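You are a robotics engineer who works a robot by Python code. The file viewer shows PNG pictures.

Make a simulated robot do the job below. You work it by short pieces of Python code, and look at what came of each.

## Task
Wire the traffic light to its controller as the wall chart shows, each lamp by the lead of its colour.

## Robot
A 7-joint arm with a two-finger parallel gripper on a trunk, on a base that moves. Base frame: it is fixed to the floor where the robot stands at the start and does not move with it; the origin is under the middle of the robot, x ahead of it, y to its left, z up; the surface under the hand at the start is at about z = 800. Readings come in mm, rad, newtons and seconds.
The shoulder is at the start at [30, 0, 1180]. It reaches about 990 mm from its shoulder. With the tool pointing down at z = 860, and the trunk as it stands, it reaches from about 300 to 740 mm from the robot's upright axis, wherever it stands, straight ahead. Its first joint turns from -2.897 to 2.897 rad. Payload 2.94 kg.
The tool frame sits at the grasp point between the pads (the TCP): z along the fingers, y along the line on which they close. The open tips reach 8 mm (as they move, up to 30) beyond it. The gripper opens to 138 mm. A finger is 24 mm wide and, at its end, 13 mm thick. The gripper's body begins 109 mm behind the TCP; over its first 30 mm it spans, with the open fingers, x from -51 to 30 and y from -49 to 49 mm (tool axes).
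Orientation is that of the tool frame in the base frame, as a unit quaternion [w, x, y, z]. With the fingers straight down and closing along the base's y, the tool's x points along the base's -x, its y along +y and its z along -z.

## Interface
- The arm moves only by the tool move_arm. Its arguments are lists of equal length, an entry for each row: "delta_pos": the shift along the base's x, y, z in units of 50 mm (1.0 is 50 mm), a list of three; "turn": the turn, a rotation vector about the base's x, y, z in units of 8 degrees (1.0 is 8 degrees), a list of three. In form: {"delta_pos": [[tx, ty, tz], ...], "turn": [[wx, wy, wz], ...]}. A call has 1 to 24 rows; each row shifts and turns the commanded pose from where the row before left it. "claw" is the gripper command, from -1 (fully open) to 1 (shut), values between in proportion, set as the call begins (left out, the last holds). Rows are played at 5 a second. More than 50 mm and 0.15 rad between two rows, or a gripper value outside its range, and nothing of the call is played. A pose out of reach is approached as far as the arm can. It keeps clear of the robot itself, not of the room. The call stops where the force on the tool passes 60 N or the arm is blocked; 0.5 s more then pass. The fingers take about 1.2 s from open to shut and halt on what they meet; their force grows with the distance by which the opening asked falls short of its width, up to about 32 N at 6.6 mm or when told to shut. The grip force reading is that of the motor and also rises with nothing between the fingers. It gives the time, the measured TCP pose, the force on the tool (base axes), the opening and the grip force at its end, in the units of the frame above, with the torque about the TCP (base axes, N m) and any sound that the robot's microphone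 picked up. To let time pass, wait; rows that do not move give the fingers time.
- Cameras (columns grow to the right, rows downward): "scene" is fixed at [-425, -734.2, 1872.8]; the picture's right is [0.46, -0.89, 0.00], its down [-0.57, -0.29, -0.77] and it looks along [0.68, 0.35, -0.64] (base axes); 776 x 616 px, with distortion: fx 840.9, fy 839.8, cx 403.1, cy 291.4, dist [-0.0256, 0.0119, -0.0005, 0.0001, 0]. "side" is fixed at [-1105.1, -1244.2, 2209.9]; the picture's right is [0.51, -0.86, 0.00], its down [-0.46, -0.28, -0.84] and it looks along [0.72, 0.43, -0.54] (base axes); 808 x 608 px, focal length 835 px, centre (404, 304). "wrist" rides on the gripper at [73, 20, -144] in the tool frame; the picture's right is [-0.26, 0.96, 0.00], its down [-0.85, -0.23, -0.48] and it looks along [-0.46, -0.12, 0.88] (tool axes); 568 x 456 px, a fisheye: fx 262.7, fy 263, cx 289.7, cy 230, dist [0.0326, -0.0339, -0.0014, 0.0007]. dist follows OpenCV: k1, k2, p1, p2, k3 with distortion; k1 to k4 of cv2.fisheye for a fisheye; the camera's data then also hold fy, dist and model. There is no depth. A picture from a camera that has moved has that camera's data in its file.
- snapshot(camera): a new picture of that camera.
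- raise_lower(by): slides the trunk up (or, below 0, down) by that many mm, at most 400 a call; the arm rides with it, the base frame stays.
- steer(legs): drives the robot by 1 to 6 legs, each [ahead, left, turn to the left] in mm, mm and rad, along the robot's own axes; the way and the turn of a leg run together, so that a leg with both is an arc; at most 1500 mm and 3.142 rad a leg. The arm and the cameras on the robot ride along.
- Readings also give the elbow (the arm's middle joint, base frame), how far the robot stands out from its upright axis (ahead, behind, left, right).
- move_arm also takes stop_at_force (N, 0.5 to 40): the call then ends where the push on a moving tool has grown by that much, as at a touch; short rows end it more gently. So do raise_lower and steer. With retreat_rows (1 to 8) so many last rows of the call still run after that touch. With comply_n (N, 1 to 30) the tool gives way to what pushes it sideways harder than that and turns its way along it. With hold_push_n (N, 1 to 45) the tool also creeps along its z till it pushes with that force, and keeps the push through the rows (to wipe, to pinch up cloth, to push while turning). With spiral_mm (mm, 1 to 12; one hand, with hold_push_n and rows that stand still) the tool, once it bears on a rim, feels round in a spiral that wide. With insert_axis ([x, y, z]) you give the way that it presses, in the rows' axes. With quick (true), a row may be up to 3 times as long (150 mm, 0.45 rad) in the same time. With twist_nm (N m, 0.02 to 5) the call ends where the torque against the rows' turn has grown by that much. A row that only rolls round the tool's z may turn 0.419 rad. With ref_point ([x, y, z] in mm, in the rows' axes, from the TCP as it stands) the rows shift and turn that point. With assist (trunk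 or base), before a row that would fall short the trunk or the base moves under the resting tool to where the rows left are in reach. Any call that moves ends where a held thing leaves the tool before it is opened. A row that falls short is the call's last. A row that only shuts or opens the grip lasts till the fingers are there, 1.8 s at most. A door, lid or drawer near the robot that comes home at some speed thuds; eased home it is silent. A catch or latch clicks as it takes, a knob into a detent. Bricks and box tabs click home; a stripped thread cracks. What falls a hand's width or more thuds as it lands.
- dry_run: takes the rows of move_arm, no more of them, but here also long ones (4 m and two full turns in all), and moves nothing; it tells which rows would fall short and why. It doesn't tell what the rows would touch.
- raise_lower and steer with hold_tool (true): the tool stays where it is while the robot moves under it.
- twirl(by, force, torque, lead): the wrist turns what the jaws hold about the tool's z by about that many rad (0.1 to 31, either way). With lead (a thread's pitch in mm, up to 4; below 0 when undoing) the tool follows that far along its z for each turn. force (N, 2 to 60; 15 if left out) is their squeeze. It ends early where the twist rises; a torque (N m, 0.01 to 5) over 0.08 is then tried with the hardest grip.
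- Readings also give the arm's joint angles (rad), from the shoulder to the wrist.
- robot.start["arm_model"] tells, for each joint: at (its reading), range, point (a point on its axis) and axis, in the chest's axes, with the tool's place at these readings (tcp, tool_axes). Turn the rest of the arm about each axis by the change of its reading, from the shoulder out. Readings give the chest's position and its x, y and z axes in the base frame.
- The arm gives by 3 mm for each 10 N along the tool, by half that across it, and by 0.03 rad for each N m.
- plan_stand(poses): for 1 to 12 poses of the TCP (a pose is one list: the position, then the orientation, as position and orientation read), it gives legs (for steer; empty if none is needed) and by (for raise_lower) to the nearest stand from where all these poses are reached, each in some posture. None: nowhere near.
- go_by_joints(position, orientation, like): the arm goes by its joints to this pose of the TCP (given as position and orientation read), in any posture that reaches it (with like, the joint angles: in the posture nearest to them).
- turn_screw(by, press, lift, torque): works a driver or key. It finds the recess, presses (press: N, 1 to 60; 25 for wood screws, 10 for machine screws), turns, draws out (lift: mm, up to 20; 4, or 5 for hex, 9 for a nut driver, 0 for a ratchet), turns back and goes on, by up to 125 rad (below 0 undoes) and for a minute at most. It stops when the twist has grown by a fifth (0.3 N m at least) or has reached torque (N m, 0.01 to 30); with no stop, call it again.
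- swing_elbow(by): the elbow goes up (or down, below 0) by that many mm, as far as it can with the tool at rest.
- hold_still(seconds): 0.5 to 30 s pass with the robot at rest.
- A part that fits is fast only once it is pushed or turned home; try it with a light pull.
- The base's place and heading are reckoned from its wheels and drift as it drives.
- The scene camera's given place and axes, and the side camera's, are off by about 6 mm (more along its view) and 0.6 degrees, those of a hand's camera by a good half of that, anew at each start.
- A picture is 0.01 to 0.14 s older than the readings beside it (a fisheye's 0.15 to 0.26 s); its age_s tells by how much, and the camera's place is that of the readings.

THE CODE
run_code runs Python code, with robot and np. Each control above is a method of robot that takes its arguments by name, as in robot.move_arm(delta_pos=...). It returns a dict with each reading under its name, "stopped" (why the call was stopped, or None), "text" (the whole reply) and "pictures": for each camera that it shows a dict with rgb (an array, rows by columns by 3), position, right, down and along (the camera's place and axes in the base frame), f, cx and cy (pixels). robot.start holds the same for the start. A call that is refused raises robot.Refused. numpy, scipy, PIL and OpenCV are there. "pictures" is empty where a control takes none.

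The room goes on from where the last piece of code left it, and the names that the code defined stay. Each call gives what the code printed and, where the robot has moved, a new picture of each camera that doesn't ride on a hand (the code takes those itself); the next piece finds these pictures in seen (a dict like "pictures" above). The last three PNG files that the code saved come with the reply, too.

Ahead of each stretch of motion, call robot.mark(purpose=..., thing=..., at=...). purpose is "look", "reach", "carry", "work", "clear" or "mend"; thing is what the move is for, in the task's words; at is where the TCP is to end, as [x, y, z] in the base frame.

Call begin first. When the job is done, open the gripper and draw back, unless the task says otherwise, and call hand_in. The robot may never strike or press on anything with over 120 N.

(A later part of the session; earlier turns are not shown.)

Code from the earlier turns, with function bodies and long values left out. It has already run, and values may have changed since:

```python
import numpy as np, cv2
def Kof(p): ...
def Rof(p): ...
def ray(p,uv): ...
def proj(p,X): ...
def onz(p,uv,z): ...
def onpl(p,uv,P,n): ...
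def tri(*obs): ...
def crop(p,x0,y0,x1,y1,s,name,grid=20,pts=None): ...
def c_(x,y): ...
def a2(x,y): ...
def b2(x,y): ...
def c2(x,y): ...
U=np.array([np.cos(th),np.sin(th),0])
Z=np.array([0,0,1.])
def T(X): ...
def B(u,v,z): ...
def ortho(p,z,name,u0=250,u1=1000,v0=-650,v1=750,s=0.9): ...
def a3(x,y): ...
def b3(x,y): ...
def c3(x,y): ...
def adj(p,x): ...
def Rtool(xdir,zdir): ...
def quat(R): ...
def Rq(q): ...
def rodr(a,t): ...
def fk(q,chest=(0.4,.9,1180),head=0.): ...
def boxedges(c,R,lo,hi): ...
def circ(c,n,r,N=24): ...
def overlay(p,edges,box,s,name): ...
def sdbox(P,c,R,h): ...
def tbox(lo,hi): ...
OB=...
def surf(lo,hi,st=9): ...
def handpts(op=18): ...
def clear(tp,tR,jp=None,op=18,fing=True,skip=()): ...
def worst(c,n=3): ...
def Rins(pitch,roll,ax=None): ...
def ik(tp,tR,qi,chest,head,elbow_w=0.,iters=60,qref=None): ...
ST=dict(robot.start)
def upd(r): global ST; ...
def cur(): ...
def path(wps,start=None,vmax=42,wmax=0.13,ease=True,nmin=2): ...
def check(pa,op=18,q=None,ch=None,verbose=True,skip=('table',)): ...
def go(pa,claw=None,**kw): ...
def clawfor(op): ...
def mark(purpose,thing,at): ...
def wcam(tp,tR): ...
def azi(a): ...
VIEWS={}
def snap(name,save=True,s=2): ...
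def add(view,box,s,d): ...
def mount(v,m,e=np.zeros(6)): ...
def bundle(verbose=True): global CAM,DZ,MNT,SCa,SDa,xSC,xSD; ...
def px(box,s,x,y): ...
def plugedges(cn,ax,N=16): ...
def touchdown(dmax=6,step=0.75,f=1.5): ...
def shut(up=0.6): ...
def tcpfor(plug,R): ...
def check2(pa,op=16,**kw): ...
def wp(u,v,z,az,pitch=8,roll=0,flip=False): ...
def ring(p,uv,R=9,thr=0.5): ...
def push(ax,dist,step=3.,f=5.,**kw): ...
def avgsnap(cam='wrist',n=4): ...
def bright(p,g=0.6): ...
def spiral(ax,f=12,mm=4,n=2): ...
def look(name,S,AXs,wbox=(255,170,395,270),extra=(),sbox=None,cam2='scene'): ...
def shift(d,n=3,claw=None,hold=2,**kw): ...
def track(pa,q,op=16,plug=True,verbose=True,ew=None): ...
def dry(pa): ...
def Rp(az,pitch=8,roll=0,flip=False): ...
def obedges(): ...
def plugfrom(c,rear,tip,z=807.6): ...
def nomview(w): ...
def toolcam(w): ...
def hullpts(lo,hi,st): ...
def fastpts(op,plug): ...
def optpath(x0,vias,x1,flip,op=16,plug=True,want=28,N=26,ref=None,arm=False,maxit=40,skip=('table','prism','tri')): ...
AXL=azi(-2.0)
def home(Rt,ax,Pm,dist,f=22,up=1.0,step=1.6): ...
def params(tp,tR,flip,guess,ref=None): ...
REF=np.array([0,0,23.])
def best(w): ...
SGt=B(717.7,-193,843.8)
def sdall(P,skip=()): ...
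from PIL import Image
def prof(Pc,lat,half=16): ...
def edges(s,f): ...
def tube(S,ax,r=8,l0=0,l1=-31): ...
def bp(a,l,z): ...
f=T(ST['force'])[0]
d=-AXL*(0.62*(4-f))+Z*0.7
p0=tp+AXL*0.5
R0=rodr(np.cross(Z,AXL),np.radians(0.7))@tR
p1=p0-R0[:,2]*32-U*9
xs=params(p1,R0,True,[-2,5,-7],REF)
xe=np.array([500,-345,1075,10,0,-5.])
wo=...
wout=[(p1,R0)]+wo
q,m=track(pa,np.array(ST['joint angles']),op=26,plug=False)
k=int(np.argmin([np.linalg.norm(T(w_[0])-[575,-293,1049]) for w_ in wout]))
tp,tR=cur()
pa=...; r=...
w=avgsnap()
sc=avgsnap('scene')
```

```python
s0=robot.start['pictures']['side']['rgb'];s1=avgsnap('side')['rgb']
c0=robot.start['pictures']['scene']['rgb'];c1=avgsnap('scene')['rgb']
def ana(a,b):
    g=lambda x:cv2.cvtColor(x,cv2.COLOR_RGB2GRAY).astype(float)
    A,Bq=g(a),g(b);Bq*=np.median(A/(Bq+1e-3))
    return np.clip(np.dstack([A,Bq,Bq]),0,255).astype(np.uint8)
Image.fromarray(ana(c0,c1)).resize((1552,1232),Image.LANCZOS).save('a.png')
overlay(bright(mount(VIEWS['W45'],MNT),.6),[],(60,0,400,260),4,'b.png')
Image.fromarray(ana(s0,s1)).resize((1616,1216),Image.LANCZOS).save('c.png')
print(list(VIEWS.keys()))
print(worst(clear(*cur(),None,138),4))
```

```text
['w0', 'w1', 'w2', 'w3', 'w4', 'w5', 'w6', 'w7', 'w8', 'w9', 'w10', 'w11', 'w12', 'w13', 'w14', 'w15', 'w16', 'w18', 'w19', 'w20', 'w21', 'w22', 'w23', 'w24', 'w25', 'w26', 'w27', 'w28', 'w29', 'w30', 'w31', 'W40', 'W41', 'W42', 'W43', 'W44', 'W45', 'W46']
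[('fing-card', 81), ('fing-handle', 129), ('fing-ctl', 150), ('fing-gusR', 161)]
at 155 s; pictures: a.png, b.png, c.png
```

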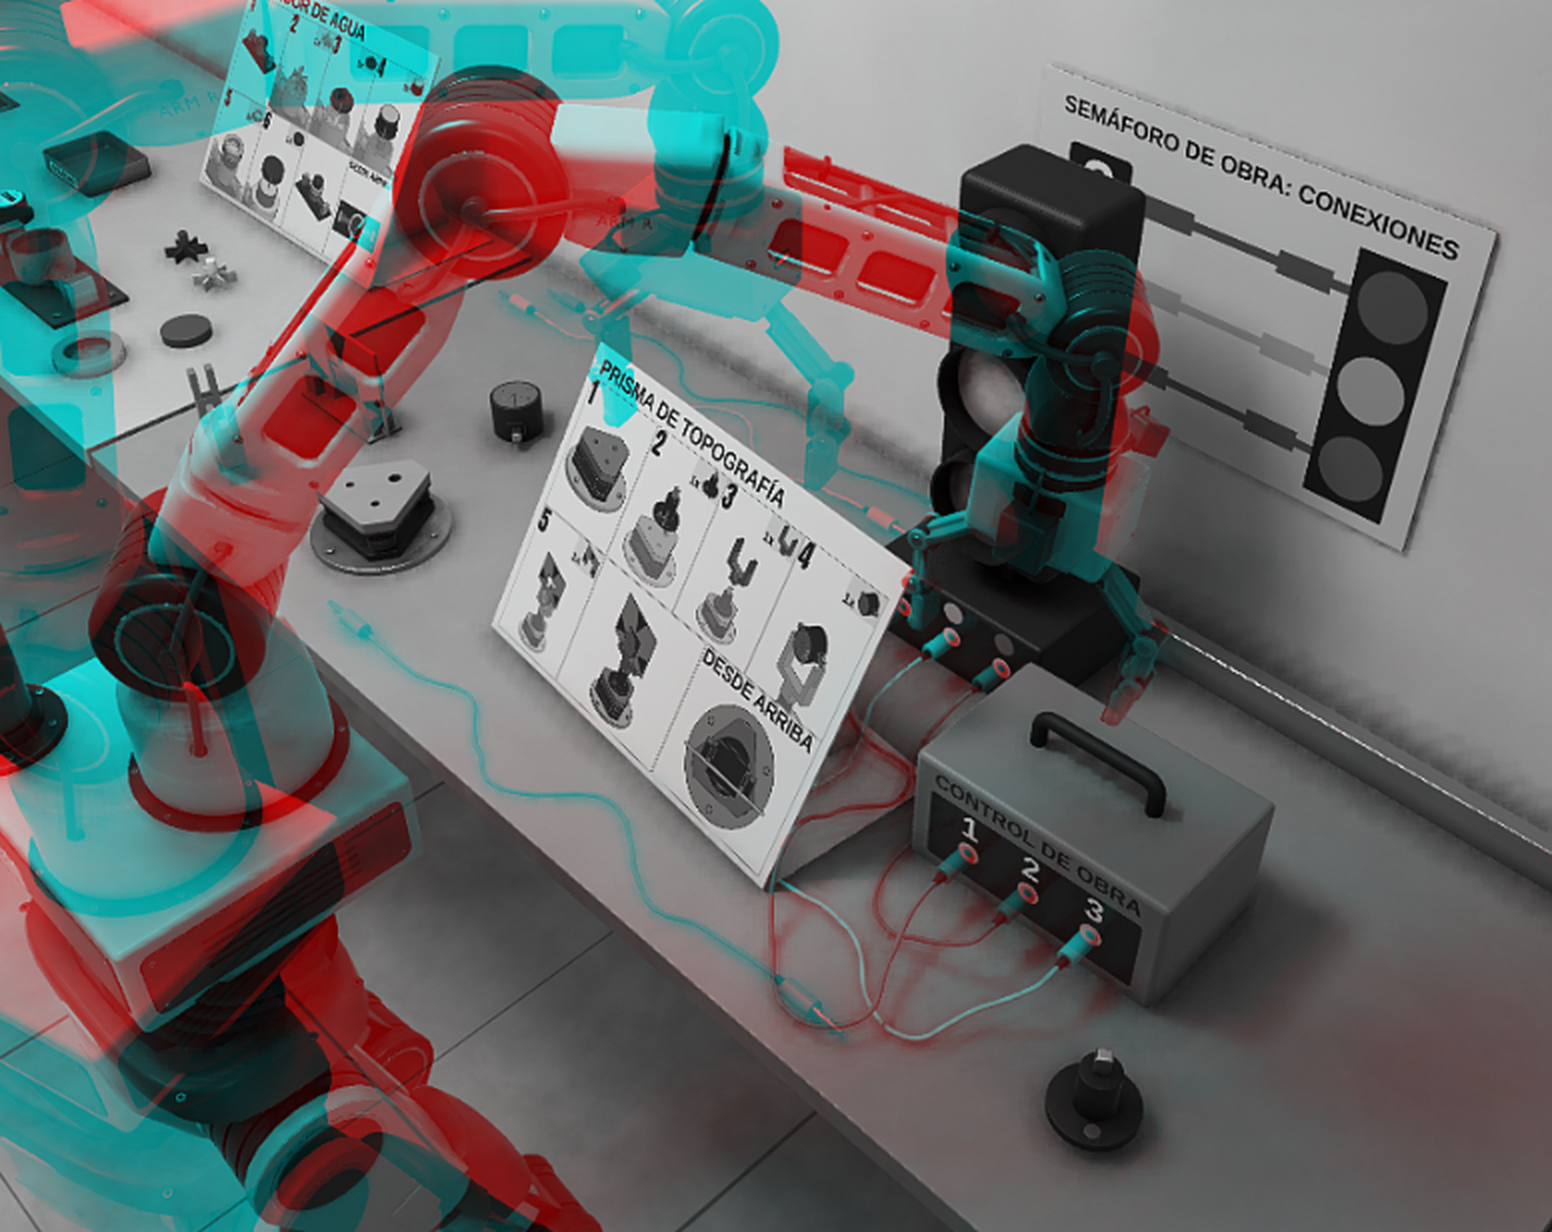

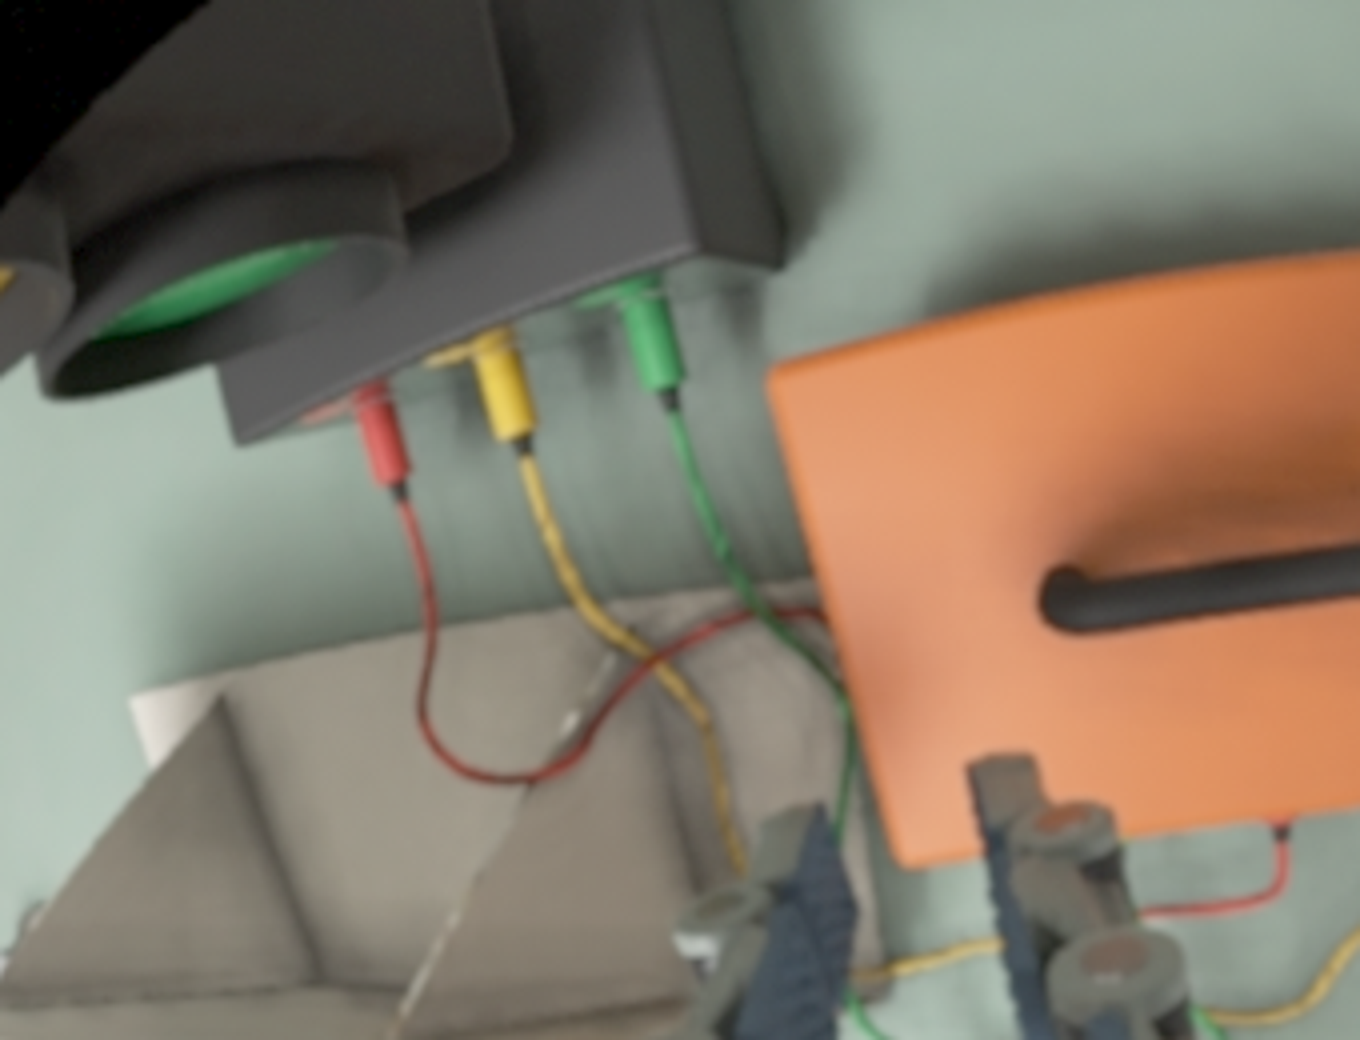

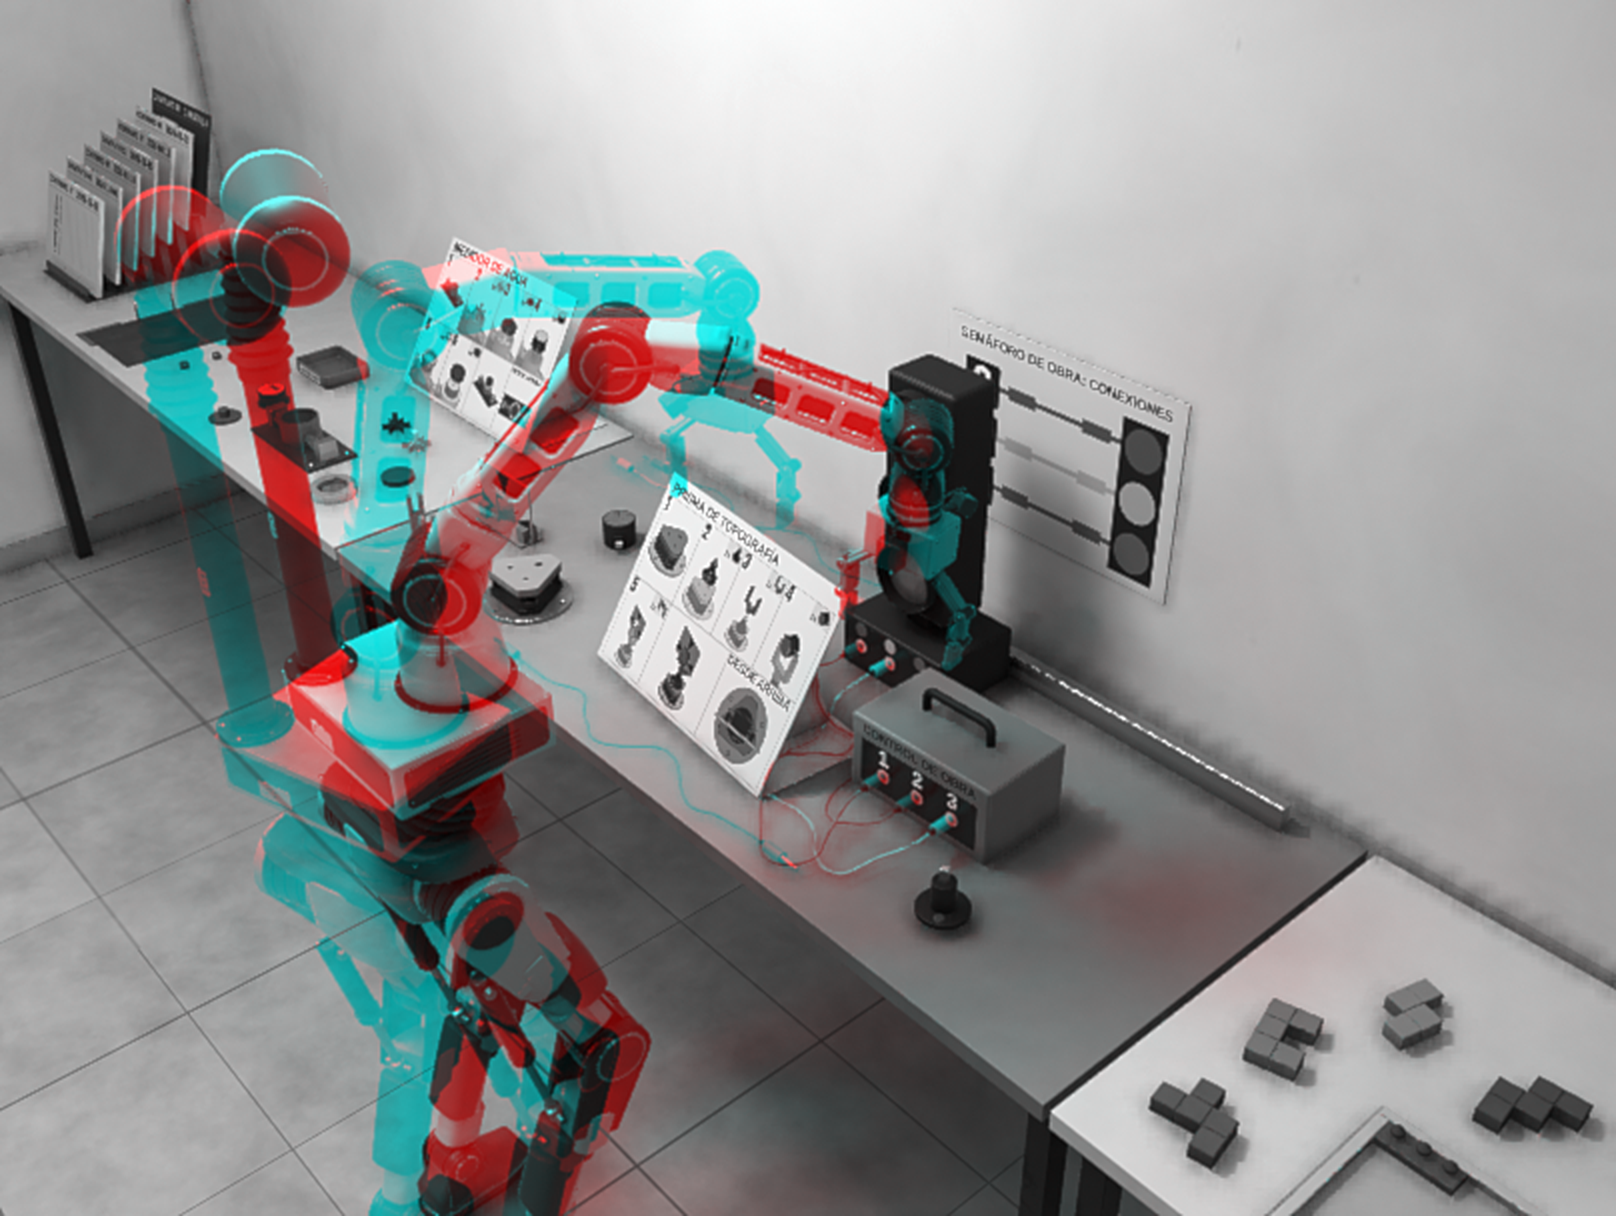

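Request:
hand_in()

```text
Handed in.
```

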